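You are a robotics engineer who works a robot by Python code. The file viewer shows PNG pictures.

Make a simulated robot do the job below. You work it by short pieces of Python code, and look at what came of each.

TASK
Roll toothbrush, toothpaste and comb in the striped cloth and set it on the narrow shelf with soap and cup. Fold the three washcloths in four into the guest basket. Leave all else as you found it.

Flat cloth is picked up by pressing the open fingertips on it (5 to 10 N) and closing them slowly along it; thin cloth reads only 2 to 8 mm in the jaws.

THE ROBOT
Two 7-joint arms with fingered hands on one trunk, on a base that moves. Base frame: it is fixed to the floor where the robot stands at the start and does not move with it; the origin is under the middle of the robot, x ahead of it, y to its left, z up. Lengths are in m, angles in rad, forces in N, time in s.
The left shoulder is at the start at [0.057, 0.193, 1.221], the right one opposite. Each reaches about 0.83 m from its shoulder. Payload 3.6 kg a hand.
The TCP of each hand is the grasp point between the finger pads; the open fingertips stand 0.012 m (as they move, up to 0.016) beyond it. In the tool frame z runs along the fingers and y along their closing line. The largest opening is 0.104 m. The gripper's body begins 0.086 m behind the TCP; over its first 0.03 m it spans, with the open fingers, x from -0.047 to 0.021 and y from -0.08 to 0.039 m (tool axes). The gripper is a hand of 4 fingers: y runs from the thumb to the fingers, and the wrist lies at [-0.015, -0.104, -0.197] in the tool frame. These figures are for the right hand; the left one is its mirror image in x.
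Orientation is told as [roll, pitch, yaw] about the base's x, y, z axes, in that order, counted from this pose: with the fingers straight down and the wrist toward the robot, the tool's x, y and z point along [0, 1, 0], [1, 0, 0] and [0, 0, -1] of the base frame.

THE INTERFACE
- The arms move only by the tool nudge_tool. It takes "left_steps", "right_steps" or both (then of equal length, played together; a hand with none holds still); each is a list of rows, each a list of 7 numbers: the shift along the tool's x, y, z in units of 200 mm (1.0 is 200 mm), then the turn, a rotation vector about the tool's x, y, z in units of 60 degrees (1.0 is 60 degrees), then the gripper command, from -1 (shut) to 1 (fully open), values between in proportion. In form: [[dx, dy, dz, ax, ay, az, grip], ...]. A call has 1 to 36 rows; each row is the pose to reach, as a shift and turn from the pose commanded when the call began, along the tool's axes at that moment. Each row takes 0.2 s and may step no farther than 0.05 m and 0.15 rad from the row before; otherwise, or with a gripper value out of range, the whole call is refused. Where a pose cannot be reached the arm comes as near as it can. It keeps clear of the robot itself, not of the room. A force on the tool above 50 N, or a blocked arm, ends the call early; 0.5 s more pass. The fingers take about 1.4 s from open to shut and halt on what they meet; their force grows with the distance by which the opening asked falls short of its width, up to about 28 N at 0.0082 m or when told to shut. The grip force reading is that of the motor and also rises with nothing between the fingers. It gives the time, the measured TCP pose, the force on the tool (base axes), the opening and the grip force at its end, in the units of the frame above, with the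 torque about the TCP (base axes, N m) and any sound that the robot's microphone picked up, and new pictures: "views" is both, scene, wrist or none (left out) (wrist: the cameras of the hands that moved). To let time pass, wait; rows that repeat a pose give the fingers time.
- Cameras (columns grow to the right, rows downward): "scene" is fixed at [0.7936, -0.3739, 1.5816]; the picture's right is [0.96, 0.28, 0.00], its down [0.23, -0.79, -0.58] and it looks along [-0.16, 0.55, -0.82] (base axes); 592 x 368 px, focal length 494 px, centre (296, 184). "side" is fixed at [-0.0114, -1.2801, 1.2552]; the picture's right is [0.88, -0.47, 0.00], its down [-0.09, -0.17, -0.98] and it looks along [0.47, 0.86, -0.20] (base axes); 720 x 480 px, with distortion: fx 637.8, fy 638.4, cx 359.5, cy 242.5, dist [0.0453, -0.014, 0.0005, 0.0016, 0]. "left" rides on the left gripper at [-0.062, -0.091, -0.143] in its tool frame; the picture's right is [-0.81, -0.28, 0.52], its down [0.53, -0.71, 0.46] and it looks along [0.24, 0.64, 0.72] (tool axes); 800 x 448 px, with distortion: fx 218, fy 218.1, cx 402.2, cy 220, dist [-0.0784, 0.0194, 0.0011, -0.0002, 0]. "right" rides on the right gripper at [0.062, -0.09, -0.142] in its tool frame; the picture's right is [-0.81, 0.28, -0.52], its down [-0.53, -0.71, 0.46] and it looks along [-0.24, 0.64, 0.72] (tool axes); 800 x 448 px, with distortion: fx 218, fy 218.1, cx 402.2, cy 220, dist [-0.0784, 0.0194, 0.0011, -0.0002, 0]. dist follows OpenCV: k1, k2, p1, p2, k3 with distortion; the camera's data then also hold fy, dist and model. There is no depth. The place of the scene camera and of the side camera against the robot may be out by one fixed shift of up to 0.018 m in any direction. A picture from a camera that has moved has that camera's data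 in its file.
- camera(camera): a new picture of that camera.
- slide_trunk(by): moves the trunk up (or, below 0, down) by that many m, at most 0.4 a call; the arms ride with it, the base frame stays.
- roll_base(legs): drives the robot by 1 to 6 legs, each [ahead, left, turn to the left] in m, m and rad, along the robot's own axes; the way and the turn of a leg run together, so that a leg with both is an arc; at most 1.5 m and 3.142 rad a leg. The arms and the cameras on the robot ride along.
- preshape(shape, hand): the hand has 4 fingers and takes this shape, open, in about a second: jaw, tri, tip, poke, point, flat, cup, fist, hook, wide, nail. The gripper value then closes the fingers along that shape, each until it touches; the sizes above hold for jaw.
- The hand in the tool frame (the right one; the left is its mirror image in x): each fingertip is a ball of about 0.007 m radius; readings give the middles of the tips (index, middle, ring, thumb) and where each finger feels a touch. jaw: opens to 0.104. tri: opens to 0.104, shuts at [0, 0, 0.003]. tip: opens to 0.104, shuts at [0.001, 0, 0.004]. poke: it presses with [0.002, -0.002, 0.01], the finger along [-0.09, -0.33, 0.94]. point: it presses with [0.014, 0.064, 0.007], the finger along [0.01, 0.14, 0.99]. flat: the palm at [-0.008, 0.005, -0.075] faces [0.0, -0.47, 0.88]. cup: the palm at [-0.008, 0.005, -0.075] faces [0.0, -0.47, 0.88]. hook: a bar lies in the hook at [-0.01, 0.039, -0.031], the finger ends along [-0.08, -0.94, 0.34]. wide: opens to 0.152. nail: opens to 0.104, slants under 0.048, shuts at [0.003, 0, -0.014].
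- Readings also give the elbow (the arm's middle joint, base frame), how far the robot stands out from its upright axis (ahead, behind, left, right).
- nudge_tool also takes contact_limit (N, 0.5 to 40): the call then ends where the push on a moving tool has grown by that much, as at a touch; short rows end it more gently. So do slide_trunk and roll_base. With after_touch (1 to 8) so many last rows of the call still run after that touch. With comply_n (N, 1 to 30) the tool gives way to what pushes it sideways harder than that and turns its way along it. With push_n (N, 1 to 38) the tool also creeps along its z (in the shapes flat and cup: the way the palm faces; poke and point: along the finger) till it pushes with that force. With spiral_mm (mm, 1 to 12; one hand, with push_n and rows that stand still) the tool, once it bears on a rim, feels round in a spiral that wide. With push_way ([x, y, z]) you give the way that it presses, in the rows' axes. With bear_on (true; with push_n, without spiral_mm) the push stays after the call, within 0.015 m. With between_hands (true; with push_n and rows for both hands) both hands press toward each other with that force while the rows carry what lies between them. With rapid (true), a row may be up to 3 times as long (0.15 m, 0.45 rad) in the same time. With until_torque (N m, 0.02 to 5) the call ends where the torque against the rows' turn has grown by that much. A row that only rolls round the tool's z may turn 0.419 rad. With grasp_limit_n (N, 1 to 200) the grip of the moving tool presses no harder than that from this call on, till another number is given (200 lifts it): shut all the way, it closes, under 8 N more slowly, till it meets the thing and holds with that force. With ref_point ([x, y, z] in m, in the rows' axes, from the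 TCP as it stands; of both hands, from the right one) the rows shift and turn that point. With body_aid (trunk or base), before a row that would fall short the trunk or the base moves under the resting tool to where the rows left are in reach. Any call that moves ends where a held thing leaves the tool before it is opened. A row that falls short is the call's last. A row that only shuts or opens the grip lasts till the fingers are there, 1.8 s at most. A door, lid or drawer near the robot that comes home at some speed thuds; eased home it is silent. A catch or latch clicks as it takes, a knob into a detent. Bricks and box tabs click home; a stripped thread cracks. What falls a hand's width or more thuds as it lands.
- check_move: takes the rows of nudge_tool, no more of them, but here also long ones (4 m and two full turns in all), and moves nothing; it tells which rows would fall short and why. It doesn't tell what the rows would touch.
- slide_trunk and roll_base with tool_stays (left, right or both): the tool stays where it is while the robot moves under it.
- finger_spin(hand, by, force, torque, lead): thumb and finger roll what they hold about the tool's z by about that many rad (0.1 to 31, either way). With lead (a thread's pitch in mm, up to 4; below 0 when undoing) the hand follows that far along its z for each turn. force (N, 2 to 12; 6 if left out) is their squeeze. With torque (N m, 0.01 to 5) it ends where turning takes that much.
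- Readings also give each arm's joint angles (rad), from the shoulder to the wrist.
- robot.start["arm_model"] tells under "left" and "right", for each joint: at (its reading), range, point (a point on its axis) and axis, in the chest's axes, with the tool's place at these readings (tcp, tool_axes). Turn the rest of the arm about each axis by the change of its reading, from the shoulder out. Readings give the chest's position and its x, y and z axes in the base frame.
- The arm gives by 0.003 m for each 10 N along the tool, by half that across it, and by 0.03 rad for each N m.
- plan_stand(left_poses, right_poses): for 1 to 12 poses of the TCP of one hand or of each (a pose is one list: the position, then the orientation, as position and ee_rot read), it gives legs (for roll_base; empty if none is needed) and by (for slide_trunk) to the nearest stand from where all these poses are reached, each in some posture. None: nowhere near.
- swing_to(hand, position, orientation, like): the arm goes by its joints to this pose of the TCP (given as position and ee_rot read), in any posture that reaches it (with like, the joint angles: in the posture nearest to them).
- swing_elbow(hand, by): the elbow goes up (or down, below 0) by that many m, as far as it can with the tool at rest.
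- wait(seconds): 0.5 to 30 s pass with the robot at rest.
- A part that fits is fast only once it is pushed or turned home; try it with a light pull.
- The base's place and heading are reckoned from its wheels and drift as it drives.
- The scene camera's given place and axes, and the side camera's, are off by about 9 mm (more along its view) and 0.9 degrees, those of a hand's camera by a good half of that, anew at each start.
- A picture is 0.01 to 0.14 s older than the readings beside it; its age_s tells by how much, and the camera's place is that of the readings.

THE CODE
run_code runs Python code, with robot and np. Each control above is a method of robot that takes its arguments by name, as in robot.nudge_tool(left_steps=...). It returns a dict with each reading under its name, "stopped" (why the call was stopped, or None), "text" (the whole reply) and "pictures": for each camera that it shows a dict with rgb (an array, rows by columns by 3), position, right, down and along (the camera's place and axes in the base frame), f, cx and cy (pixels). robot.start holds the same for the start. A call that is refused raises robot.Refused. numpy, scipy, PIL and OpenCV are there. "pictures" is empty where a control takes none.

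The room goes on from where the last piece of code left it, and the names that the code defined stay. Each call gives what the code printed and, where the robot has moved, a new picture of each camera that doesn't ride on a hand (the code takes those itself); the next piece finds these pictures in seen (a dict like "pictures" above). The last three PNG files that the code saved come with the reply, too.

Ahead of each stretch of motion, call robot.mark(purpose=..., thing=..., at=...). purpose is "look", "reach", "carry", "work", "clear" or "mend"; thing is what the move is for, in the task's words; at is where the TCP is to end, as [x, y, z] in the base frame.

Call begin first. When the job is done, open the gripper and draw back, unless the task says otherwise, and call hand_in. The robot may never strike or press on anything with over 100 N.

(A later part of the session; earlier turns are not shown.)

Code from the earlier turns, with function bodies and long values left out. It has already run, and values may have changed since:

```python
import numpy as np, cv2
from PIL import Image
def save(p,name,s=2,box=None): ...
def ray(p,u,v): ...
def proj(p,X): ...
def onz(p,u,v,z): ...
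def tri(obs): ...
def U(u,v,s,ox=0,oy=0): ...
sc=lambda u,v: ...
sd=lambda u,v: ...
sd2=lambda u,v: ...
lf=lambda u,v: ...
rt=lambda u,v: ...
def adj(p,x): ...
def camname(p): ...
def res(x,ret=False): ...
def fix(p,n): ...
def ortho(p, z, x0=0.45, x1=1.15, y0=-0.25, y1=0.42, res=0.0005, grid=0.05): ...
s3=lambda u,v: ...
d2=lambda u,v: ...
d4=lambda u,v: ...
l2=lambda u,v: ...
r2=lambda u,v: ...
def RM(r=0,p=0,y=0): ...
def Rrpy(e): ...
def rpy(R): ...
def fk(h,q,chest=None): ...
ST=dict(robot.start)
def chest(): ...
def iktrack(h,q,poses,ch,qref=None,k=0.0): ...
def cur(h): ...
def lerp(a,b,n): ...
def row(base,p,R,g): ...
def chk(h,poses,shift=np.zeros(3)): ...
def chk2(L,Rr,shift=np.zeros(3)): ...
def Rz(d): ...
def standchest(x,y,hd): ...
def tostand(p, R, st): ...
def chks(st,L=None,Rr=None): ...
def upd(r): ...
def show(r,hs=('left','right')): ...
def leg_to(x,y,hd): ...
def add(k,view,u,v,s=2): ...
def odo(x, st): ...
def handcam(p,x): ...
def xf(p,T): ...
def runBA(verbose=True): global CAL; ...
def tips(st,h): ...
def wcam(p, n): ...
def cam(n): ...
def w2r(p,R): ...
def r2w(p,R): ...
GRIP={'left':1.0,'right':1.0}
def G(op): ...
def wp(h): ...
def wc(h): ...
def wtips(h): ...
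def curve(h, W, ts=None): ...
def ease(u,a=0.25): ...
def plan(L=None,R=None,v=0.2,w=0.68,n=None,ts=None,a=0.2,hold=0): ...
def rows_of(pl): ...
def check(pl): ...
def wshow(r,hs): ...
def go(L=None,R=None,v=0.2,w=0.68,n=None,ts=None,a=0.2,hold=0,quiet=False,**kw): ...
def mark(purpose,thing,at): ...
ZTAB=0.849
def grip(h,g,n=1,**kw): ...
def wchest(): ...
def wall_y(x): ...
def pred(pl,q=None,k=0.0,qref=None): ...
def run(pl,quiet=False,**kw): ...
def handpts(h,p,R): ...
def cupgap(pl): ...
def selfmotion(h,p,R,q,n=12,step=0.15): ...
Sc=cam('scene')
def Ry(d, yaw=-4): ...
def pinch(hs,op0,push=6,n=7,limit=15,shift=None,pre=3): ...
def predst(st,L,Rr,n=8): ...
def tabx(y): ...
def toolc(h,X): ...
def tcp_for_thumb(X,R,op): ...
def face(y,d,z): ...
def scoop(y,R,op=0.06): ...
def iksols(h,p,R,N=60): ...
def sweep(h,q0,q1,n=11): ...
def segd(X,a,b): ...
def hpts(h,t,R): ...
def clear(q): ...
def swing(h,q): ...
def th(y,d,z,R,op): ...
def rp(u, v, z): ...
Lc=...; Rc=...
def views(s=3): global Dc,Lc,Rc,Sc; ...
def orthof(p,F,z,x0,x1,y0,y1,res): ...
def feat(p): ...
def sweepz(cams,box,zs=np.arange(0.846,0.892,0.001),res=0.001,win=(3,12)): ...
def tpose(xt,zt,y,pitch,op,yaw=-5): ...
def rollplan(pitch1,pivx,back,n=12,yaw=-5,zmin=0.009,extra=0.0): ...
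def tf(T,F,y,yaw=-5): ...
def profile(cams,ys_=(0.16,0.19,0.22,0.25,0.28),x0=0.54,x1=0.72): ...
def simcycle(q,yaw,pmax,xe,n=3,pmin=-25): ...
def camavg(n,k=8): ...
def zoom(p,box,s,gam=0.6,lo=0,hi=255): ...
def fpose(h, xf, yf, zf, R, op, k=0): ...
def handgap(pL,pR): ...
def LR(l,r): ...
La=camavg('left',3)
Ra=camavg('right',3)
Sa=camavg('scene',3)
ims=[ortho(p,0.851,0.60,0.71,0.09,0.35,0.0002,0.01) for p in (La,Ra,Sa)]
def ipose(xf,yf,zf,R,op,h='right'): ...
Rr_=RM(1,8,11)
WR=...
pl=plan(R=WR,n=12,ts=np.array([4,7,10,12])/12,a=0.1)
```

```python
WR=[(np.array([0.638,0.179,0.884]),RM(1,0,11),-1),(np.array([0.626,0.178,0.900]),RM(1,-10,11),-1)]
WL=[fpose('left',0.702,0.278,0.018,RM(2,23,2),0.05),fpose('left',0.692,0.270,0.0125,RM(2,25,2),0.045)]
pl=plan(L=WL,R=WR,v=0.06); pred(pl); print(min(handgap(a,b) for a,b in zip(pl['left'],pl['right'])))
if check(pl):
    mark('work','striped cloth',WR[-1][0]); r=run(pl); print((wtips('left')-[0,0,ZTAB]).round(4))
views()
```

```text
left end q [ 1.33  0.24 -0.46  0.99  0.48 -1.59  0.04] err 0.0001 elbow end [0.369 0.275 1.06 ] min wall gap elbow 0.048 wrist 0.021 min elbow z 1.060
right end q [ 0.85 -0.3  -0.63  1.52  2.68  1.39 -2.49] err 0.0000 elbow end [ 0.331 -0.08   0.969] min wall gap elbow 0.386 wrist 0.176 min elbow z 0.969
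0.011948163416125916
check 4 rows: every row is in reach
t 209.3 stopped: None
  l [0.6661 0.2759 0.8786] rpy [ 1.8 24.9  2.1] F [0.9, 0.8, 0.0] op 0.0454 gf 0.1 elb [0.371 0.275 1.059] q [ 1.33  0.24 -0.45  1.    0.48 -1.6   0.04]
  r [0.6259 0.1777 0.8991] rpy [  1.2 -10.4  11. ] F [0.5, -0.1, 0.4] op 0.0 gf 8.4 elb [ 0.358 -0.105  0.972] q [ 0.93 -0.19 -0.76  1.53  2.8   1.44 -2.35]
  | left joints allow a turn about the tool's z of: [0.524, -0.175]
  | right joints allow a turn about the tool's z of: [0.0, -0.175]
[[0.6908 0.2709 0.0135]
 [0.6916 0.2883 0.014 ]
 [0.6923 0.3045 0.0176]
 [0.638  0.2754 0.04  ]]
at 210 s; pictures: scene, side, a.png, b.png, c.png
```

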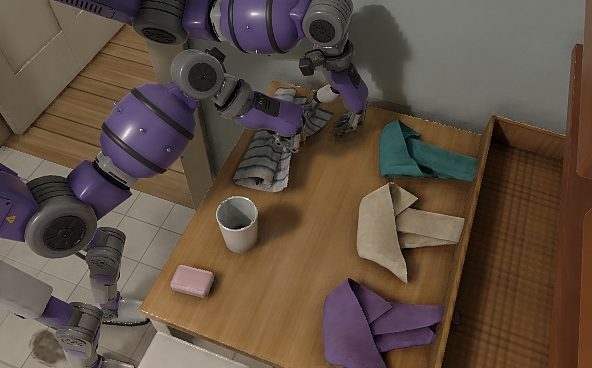

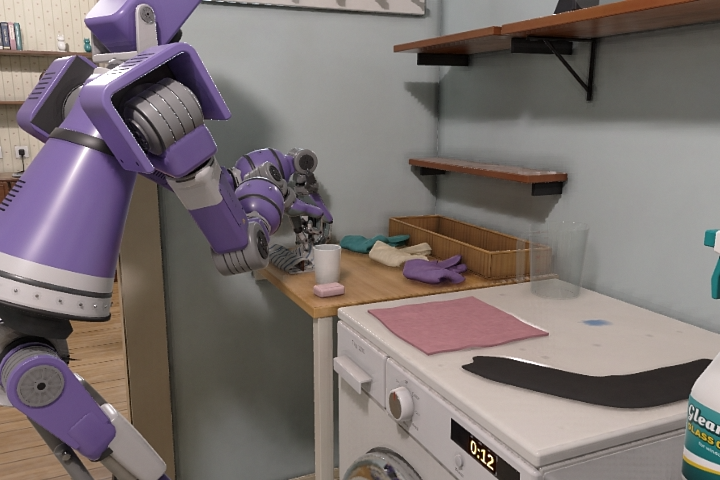

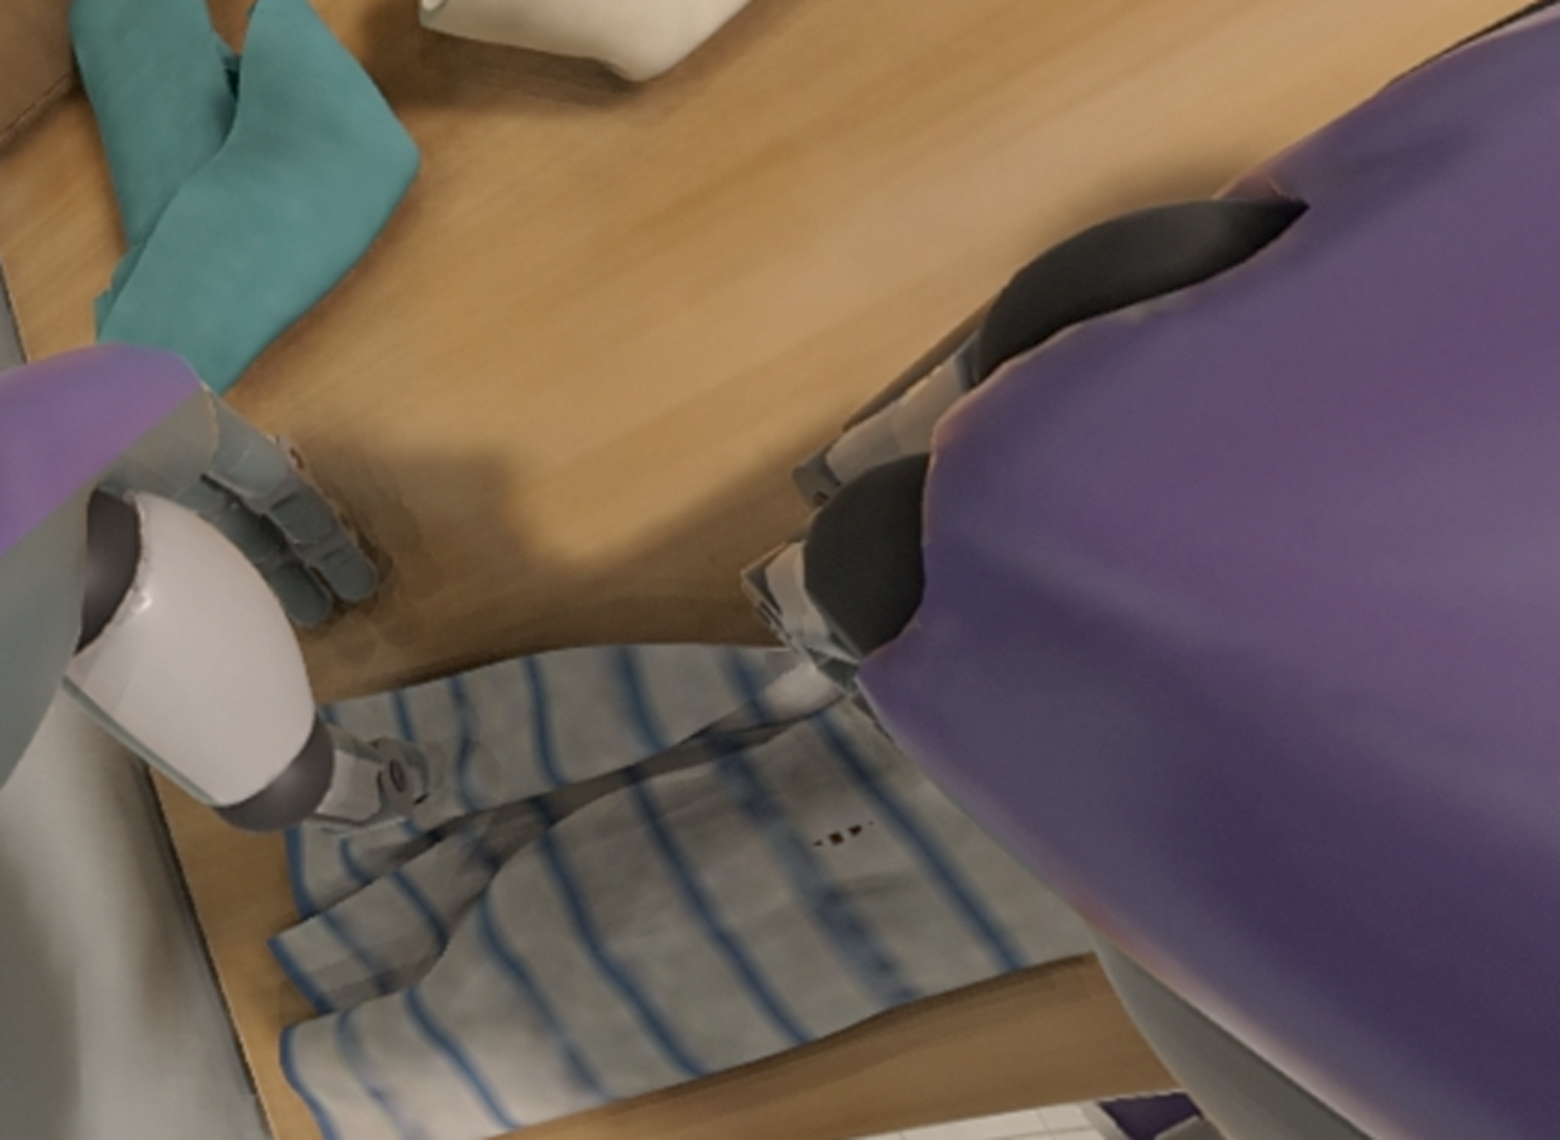

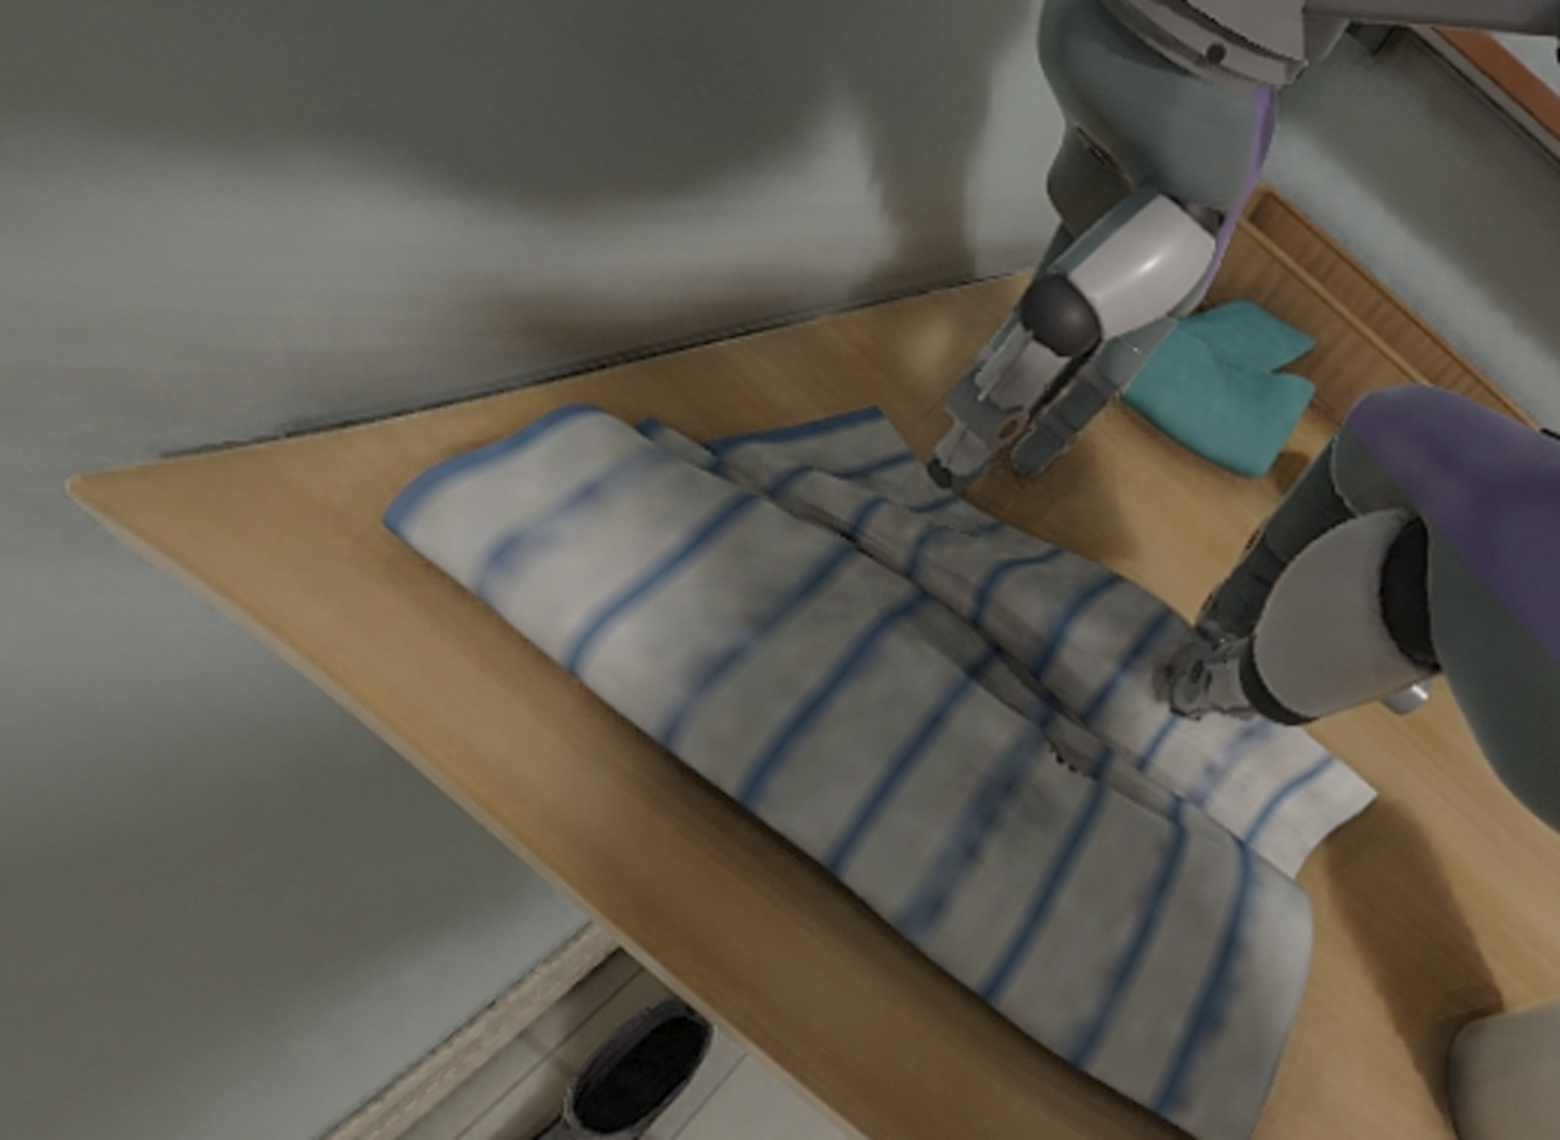

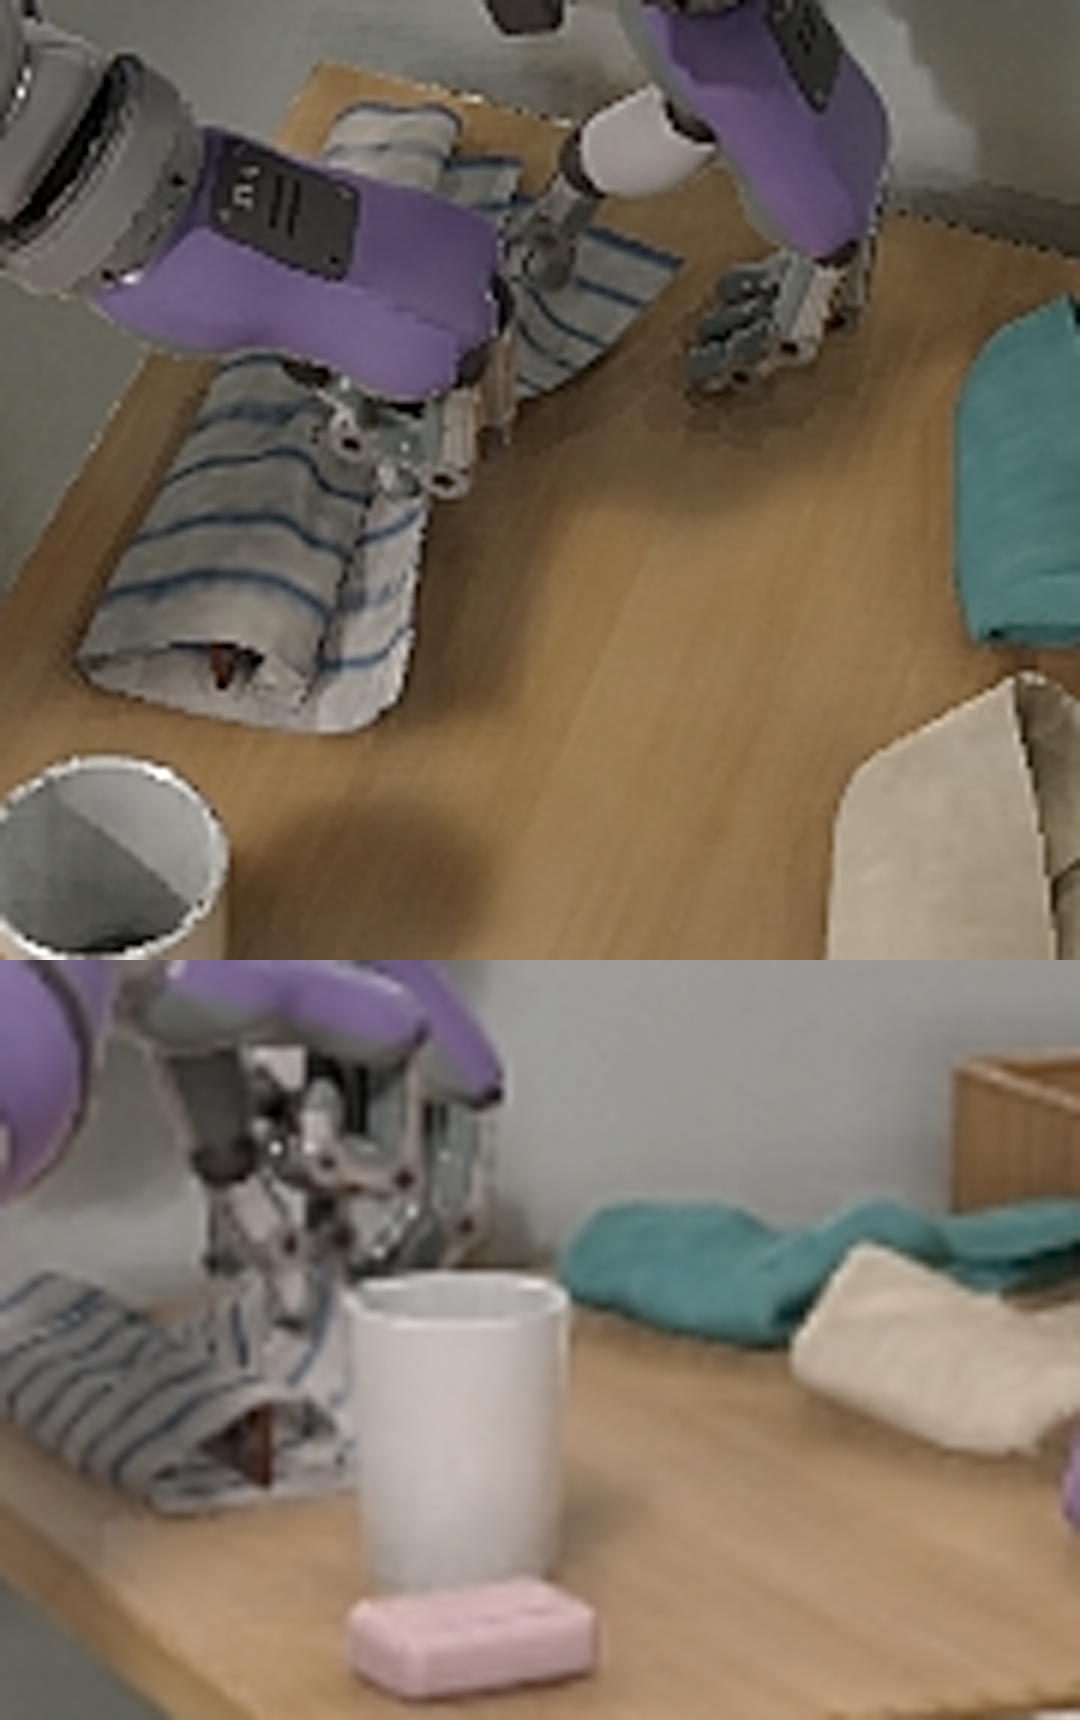

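```python
for n_,l,r_ in [(4,(730,650),(1165,610)),(5,(622,647),(1120,577)),(6,(530,659),(1062,550)),(7,(457,678),(1000,523)),(8,(398,692),(955,495)),(9,(325,708),(908,455))]:
    print(n_,*LR(l,r_))
print(onz(Sc,*U(683,262,6,220,70),ZTAB+0.002))
```

```text
4 [0.6319 0.1975 0.0506] [0.0, 0.0]
5 [0.6414 0.2141 0.0407] [0.7, 0.7]
6 [0.6484 0.2345 0.0273] [1.0, 1.0]
7 [0.6532 0.2571 0.0139] [0.3, 0.3]
8 [0.658  0.2773 0.0056] [0.2, 0.2]
9 [ 6.648e-01  3.030e-01 -4.000e-04] [0.9, 0.9]
[0.67142942 0.32262882 0.851     ]
at 210 s; pictures: none, as the robot has not moved
```

```python
WR=[(np.array([0.611,0.178,0.909]),RM(1,-21,11),-1)]*4
WL=[fpose('left',0.678,0.238,0.0115,RM(-6,35,0),0.046),fpose('left',0.636,0.236,0.0115,RM(-6,36,0),0.046),fpose('left',0.634,0.258,0.023,RM(-3,31,1),0.040),fpose('left',0.631,0.275,0.040,RM(1,20,2),0.0)]
pl=plan(L=WL,R=WR,n=17,ts=np.array([5,9,12,17])/17,a=0.1); pred(pl); print(np.round([handgap(a,b) for a,b in zip(pl['left'],pl['right'])],3))
for h in pl: pl[h]+=[pl[h][-1]]
if check(pl):
    mark('reach','striped cloth',WL[-1][0]); r=run(pl,grasp_limit_n=8.5); print((wtips('left')-[0,0,ZTAB]).round(4))
views()
```

```text
left end q [ 1.14  0.36 -0.38  1.4   0.51 -1.7   0.11] err 0.0002 elbow end [0.321 0.303 1.022] min wall gap elbow 0.027 wrist 0.023 min elbow z 1.022
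right end q [ 0.85 -0.14 -0.87  1.64  2.62  1.38 -2.26] err 0.0001 elbow end [ 0.34  -0.121  0.955] min wall gap elbow 0.430 wrist 0.190 min elbow z 0.955
[0.015 0.024 0.033 0.039 0.037 0.036 0.03  0.021 0.018 0.019 0.022 0.023
 0.024 0.024 0.023 0.022 0.021]
check 18 rows: every row is in reach
t 217.3 stopped: None
  l [0.626  0.2816 0.8951] rpy [ 1. 20.  2.] F [-1.4, -0.4, -0.9] op 0.0004 gf 0.0 elb [0.318 0.313 1.026] q [ 1.16  0.4  -0.43  1.4   0.56 -1.67  0.15]
  r [0.6097 0.1771 0.9083] rpy [  1.4 -21.1  11. ] F [-0.2, 0.7, 0.3] op 0.0 gf 8.0 elb [ 0.375 -0.141  0.968] q [ 0.96 -0.05 -1.    1.65  2.73  1.44 -2.12]
  | left joints allow a turn about the tool's z of: [1.222, -0.698]
  | right joints allow a turn about the tool's z of: [0.175, -0.349]
[[0.6307 0.2759 0.0405]
 [0.6301 0.2929 0.0402]
 [0.6296 0.3098 0.0444]
 [0.616  0.2807 0.0463]]
at 218 s; pictures: scene, side, a.png, b.png, c.png
```

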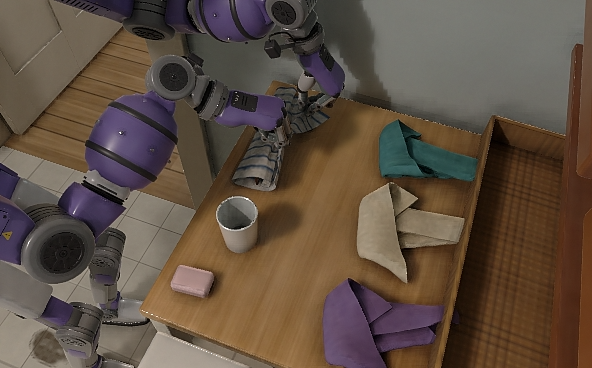

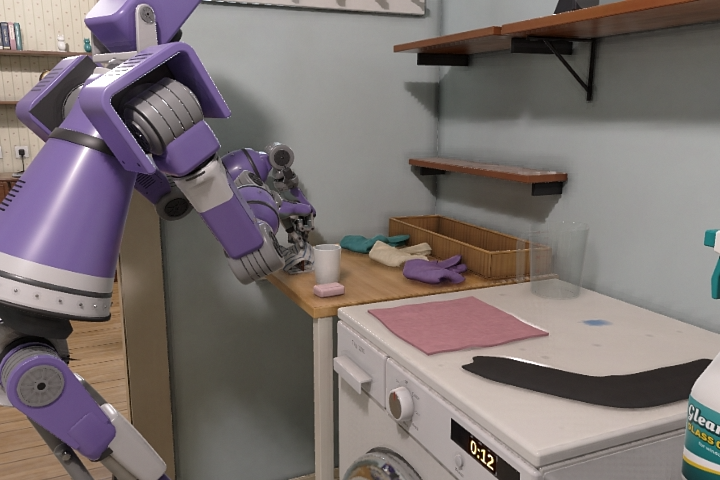

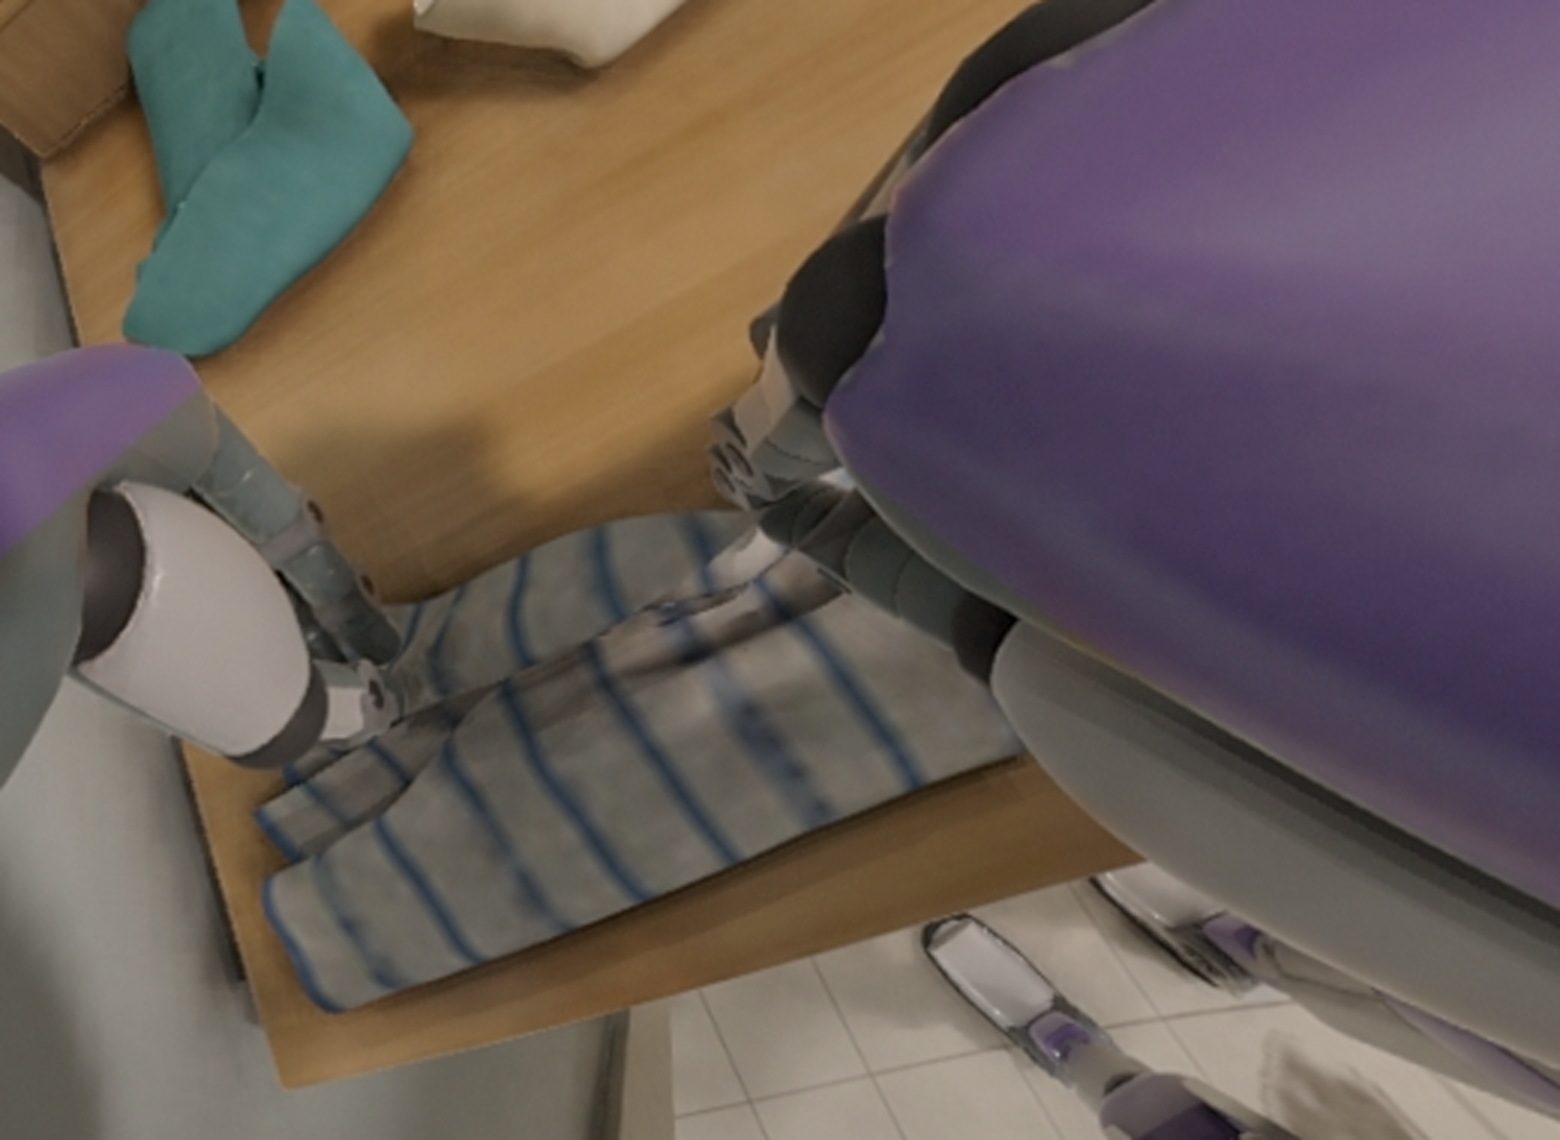

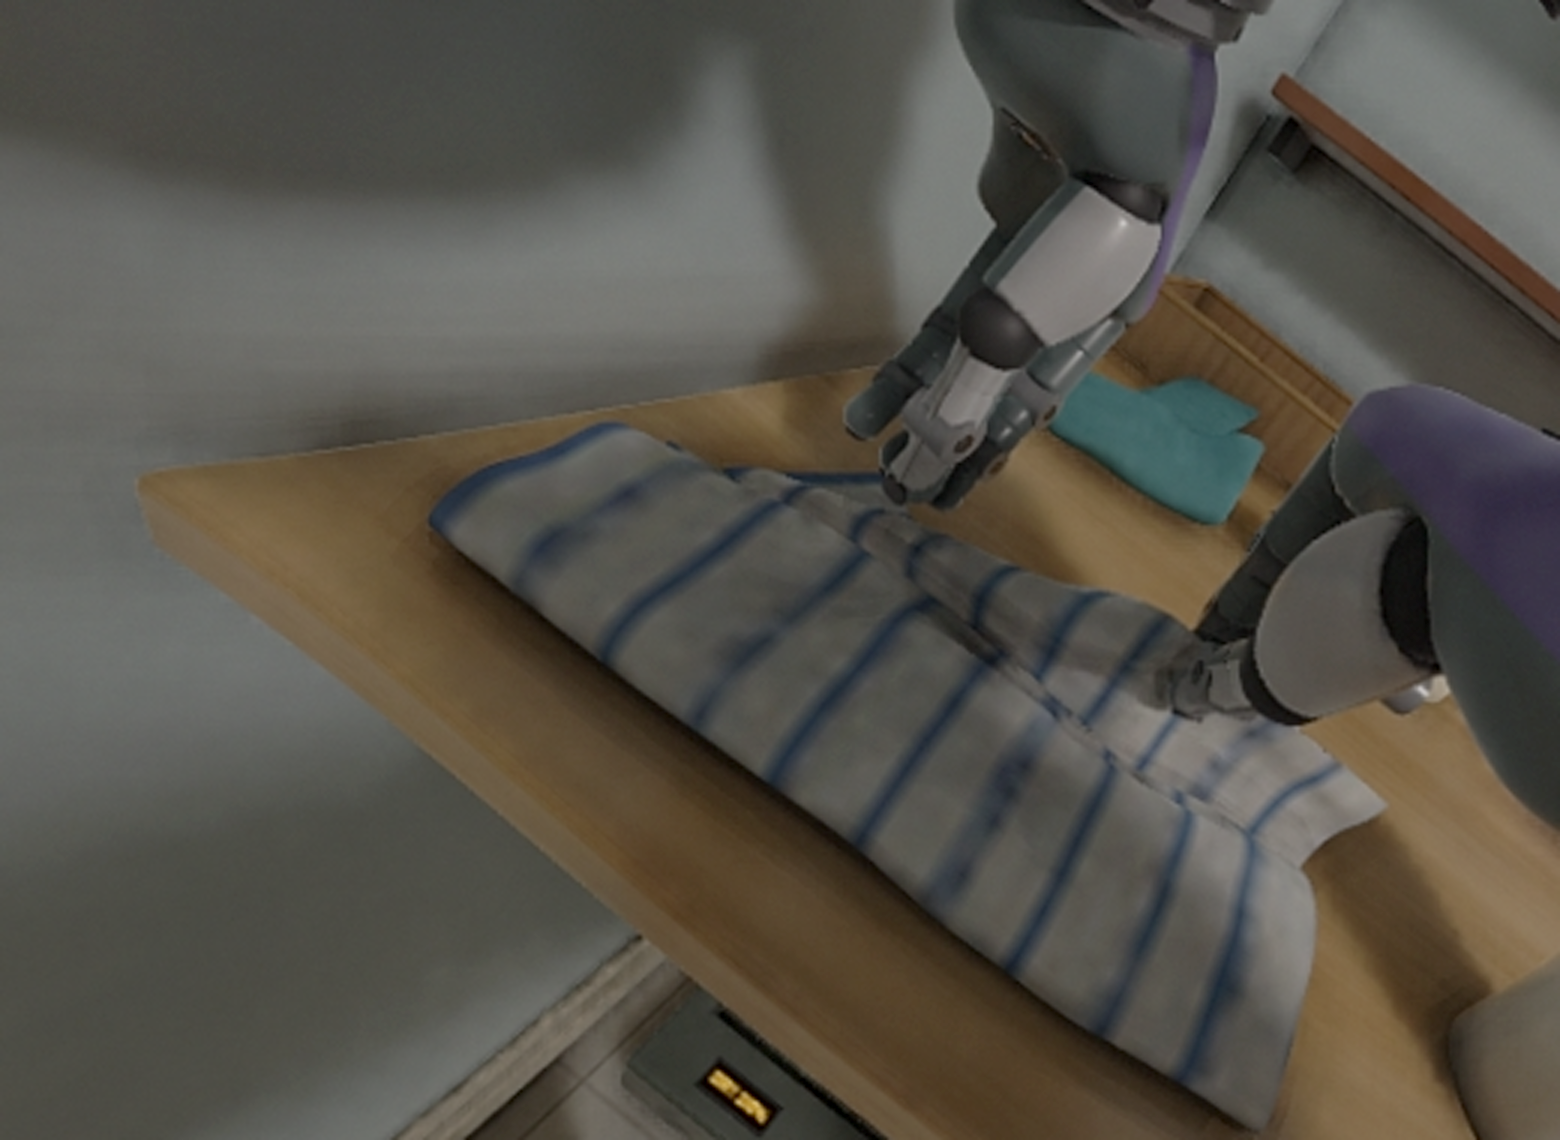

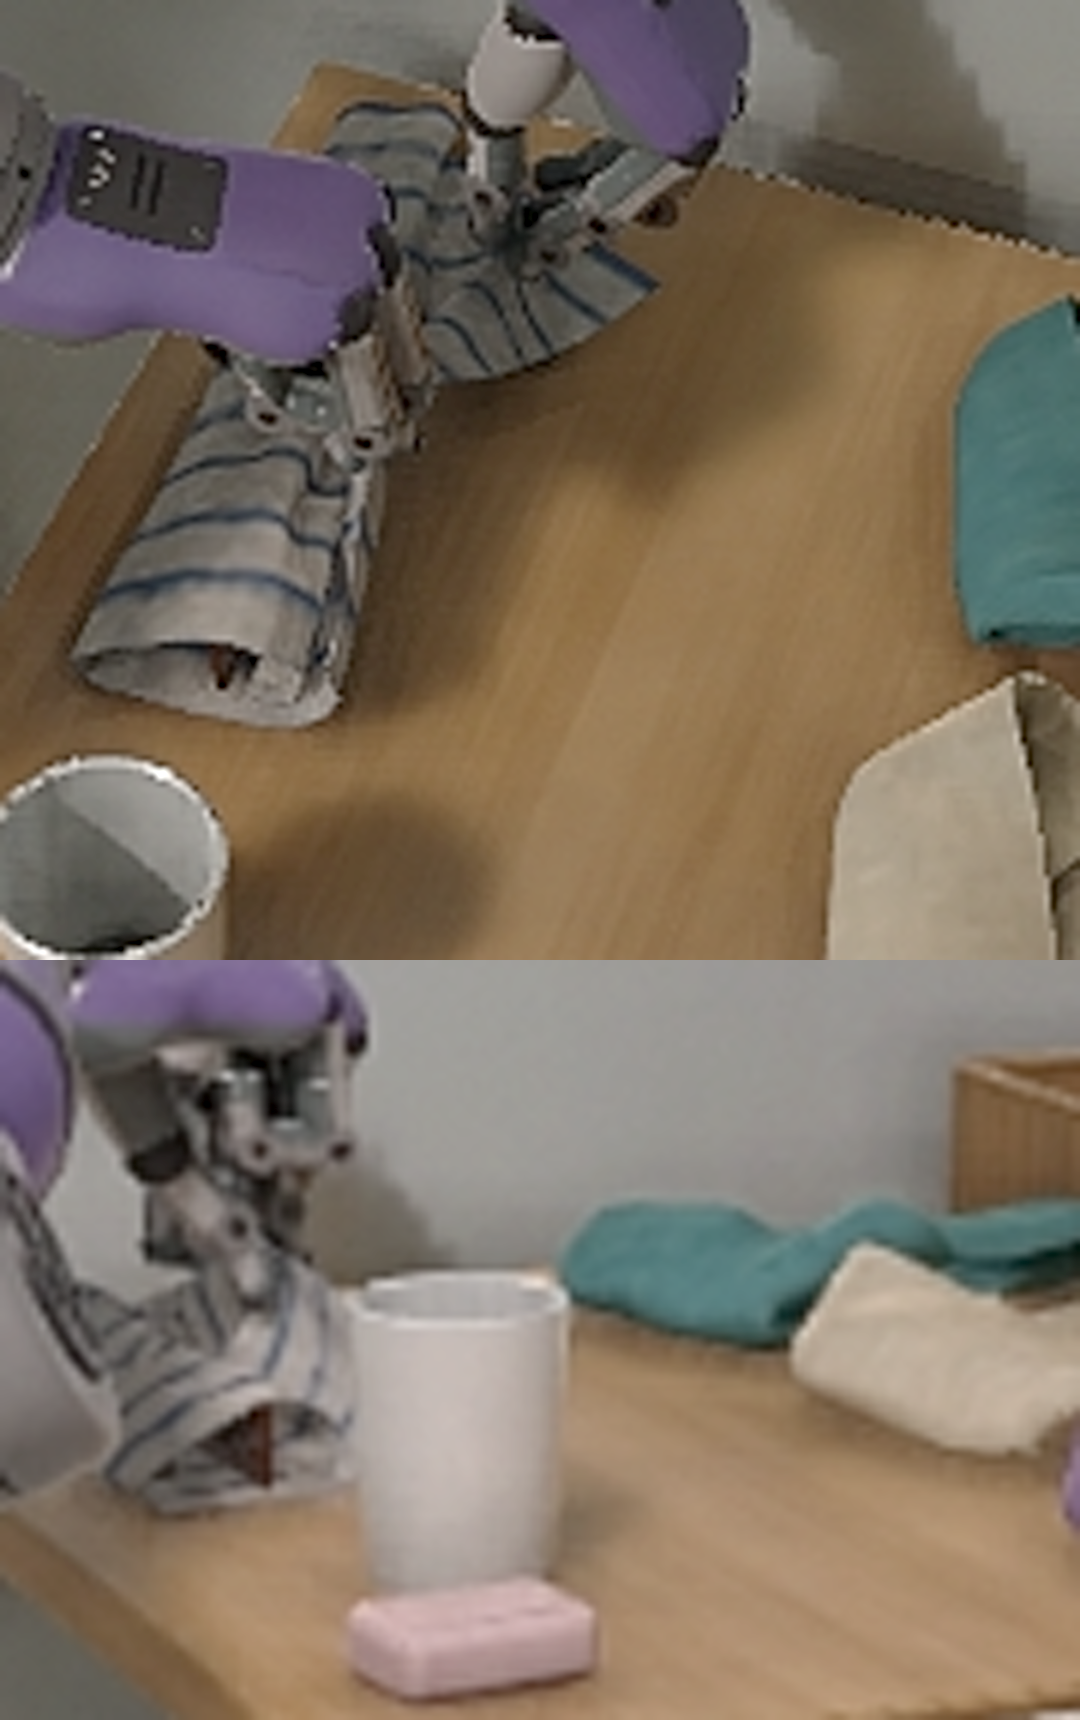

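```python
def LS(l,s): 
    X,e=tri([(Lc,*U(*l,3,280,40)),(Sc,*U(*s,6,220,70))]); return np.r_[X[:2],X[2]-ZTAB].round(4),e
print(5,*LR((600,527),(1095,592)),*LS((600,527),(440,383)))
for n_,l,s in [(6,(527,555),(478,380)),(7,(460,590),(520,368)),(8,(420,605),(560,347))]: print(n_,*LS(l,s))
print(onz(Sc,*U(608,322,6,220,70),ZTAB+0.002),onz(Sc,*U(657,290,6,220,70),ZTAB+0.002))
Image.fromarray(zoom(Sc,(275,95,340,150),20,0.75,0,210)).save('a.png')
```

```text
5 [0.6279 0.2144 0.0456] [2.4, 2.4] [0.6241 0.2106 0.0495] [3.5, 3.5]
6 [0.6309 0.2291 0.0333] [3.7, 3.7]
7 [0.6371 0.253  0.0149] [2.9, 2.9]
8 [0.6435 0.2697 0.0074] [0.2, 0.2]
[0.65439054 0.28936064 0.851     ] [0.66626986 0.30783976 0.851     ]
at 218 s; pictures: a.png
```

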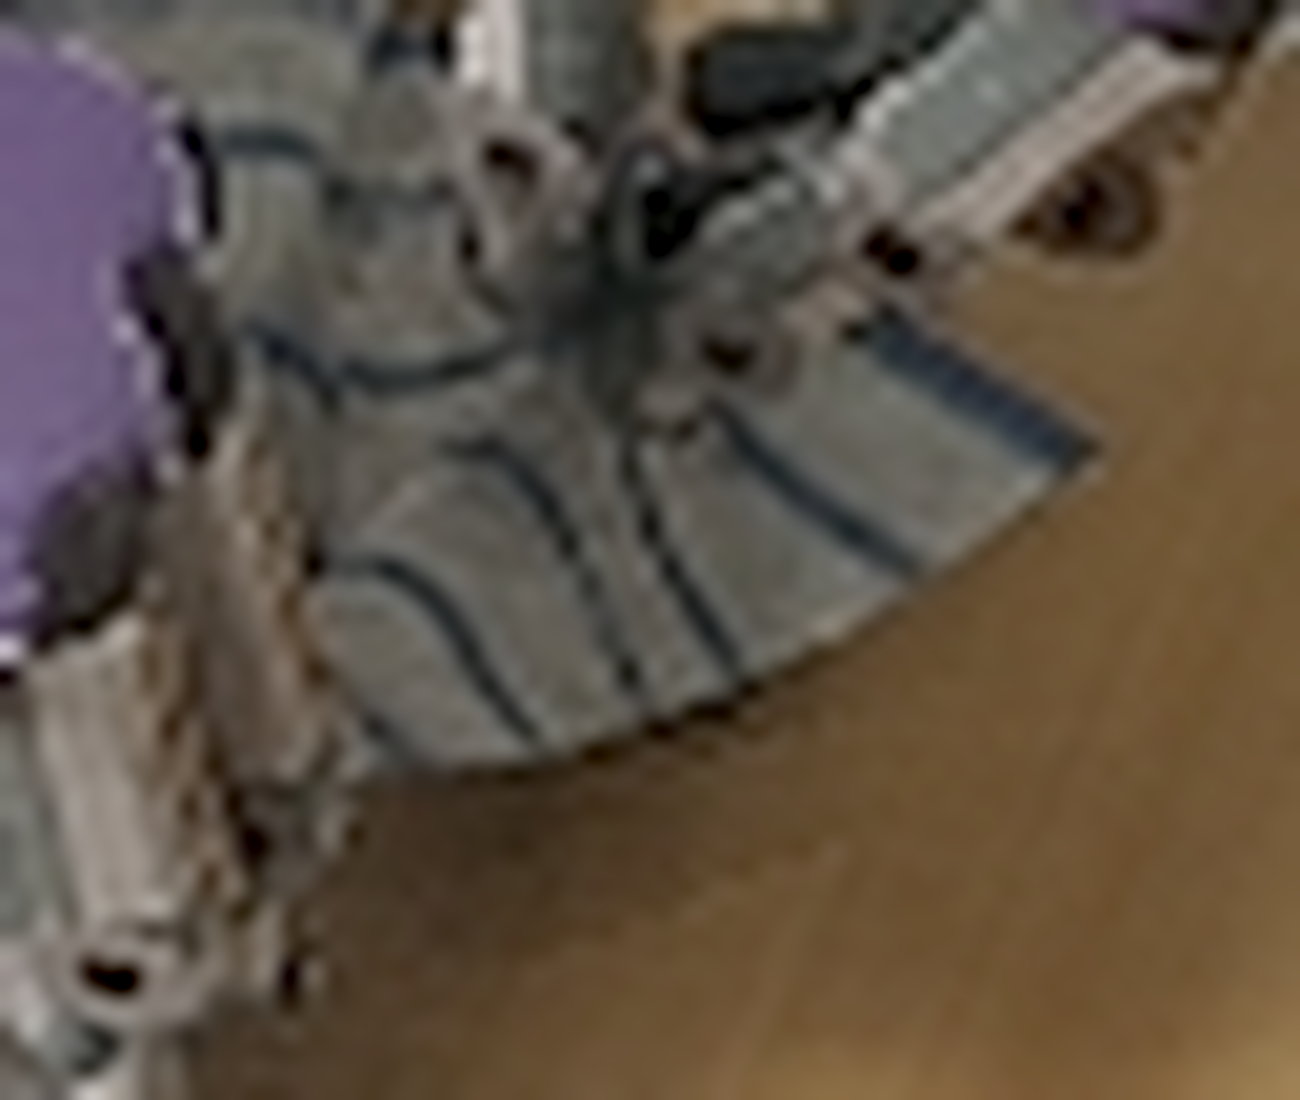

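```python
WR=[(np.array([0.630,0.178,0.900]),RM(1,-20,11),-1)]*3
WL=[ipose(0.674,0.236,0.015,RM(0,33,0),0.050,'left'),ipose(0.655,0.234,0.0115,RM(0,35,0),0.048,'left'),ipose(0.628,0.241,0.012,RM(0,35,0),0.046,'left')]
mark('mend','striped cloth',WL[-1][0])
r=upd(robot.preshape(shape='tip',hand='left')); GRIP['left']=1.0; wshow(r,['left']); print((wtips('left')-[0,0,ZTAB]).round(4))
pl=plan(L=WL,R=WR,n=11,ts=np.array([5,7.5,11])/11,a=0.1); pred(pl); print(np.round([handgap(a,b) for a,b in zip(pl['left'],pl['right'])],3))
print([round(float((p+R@[0,(g+1)*0.026+0.006,0.004])[2]-ZTAB),3) for p,R,g in pl['left']])
if check(pl):
    r=run(pl); print((wtips('left')-[0,0,ZTAB]).round(4))
views()
```

```text
t 218.8 stopped: None
  l [0.626  0.2815 0.8952] rpy [ 1. 20.  2.] F [0.5, 0.9, 0.4] op 0.0951 gf 0.0 elb [0.318 0.313 1.026] q [ 1.16  0.4  -0.43  1.4   0.56 -1.67  0.15]
[[0.6759 0.2824 0.0237]
 [0.6382 0.291  0.0908]
 [0.6351 0.306  0.0978]
 [0.5746 0.2798 0.0619]]
left end q [ 1.26  0.28 -0.51  1.19  0.58 -1.83  0.14] err 0.0001 elbow end [0.352 0.282 1.042] min wall gap elbow 0.025 wrist 0.030 min elbow z 1.034
right end q [ 0.99 -0.06 -0.97  1.56  2.77  1.39 -2.12] err 0.0001 elbow end [ 0.381 -0.136  0.974] min wall gap elbow 0.462 wrist 0.196 min elbow z 0.969
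[0.021 0.019 0.019 0.019 0.018 0.015 0.011 0.008 0.006 0.005 0.004]
[0.021, 0.019, 0.018, 0.017, 0.015, 0.013, 0.012, 0.012, 0.012, 0.012, 0.012]
check 11 rows: every row is in reach
t 221.8 stopped: None
  l [0.6071 0.243  0.8792] rpy [ 0.  34.8  0.1] F [0.1, 0.2, 0.0] op 0.0471 gf 0.0 elb [0.351 0.283 1.04 ] q [ 1.25  0.28 -0.51  1.19  0.57 -1.83  0.14]
  r [0.6316 0.1784 0.9   ] rpy [  1.1 -20.1  11. ] F [-1.0, 0.9, -0.2] op 0.0 gf 8.4 elb [ 0.4   -0.142  0.979] q [ 1.04 -0.02 -1.03  1.57  2.82  1.41 -2.06]
  | left joints allow a turn about the tool's z of: [0.873, -0.349]
  | right joints allow a turn about the tool's z of: [0.0, -0.175]
[[0.6293 0.2437 0.01  ]
 [0.6309 0.2522 0.0703]
 [0.6322 0.2669 0.0797]
 [0.58   0.2427 0.0449]]
at 222 s; pictures: scene, side, a.png, b.png, c.png
```

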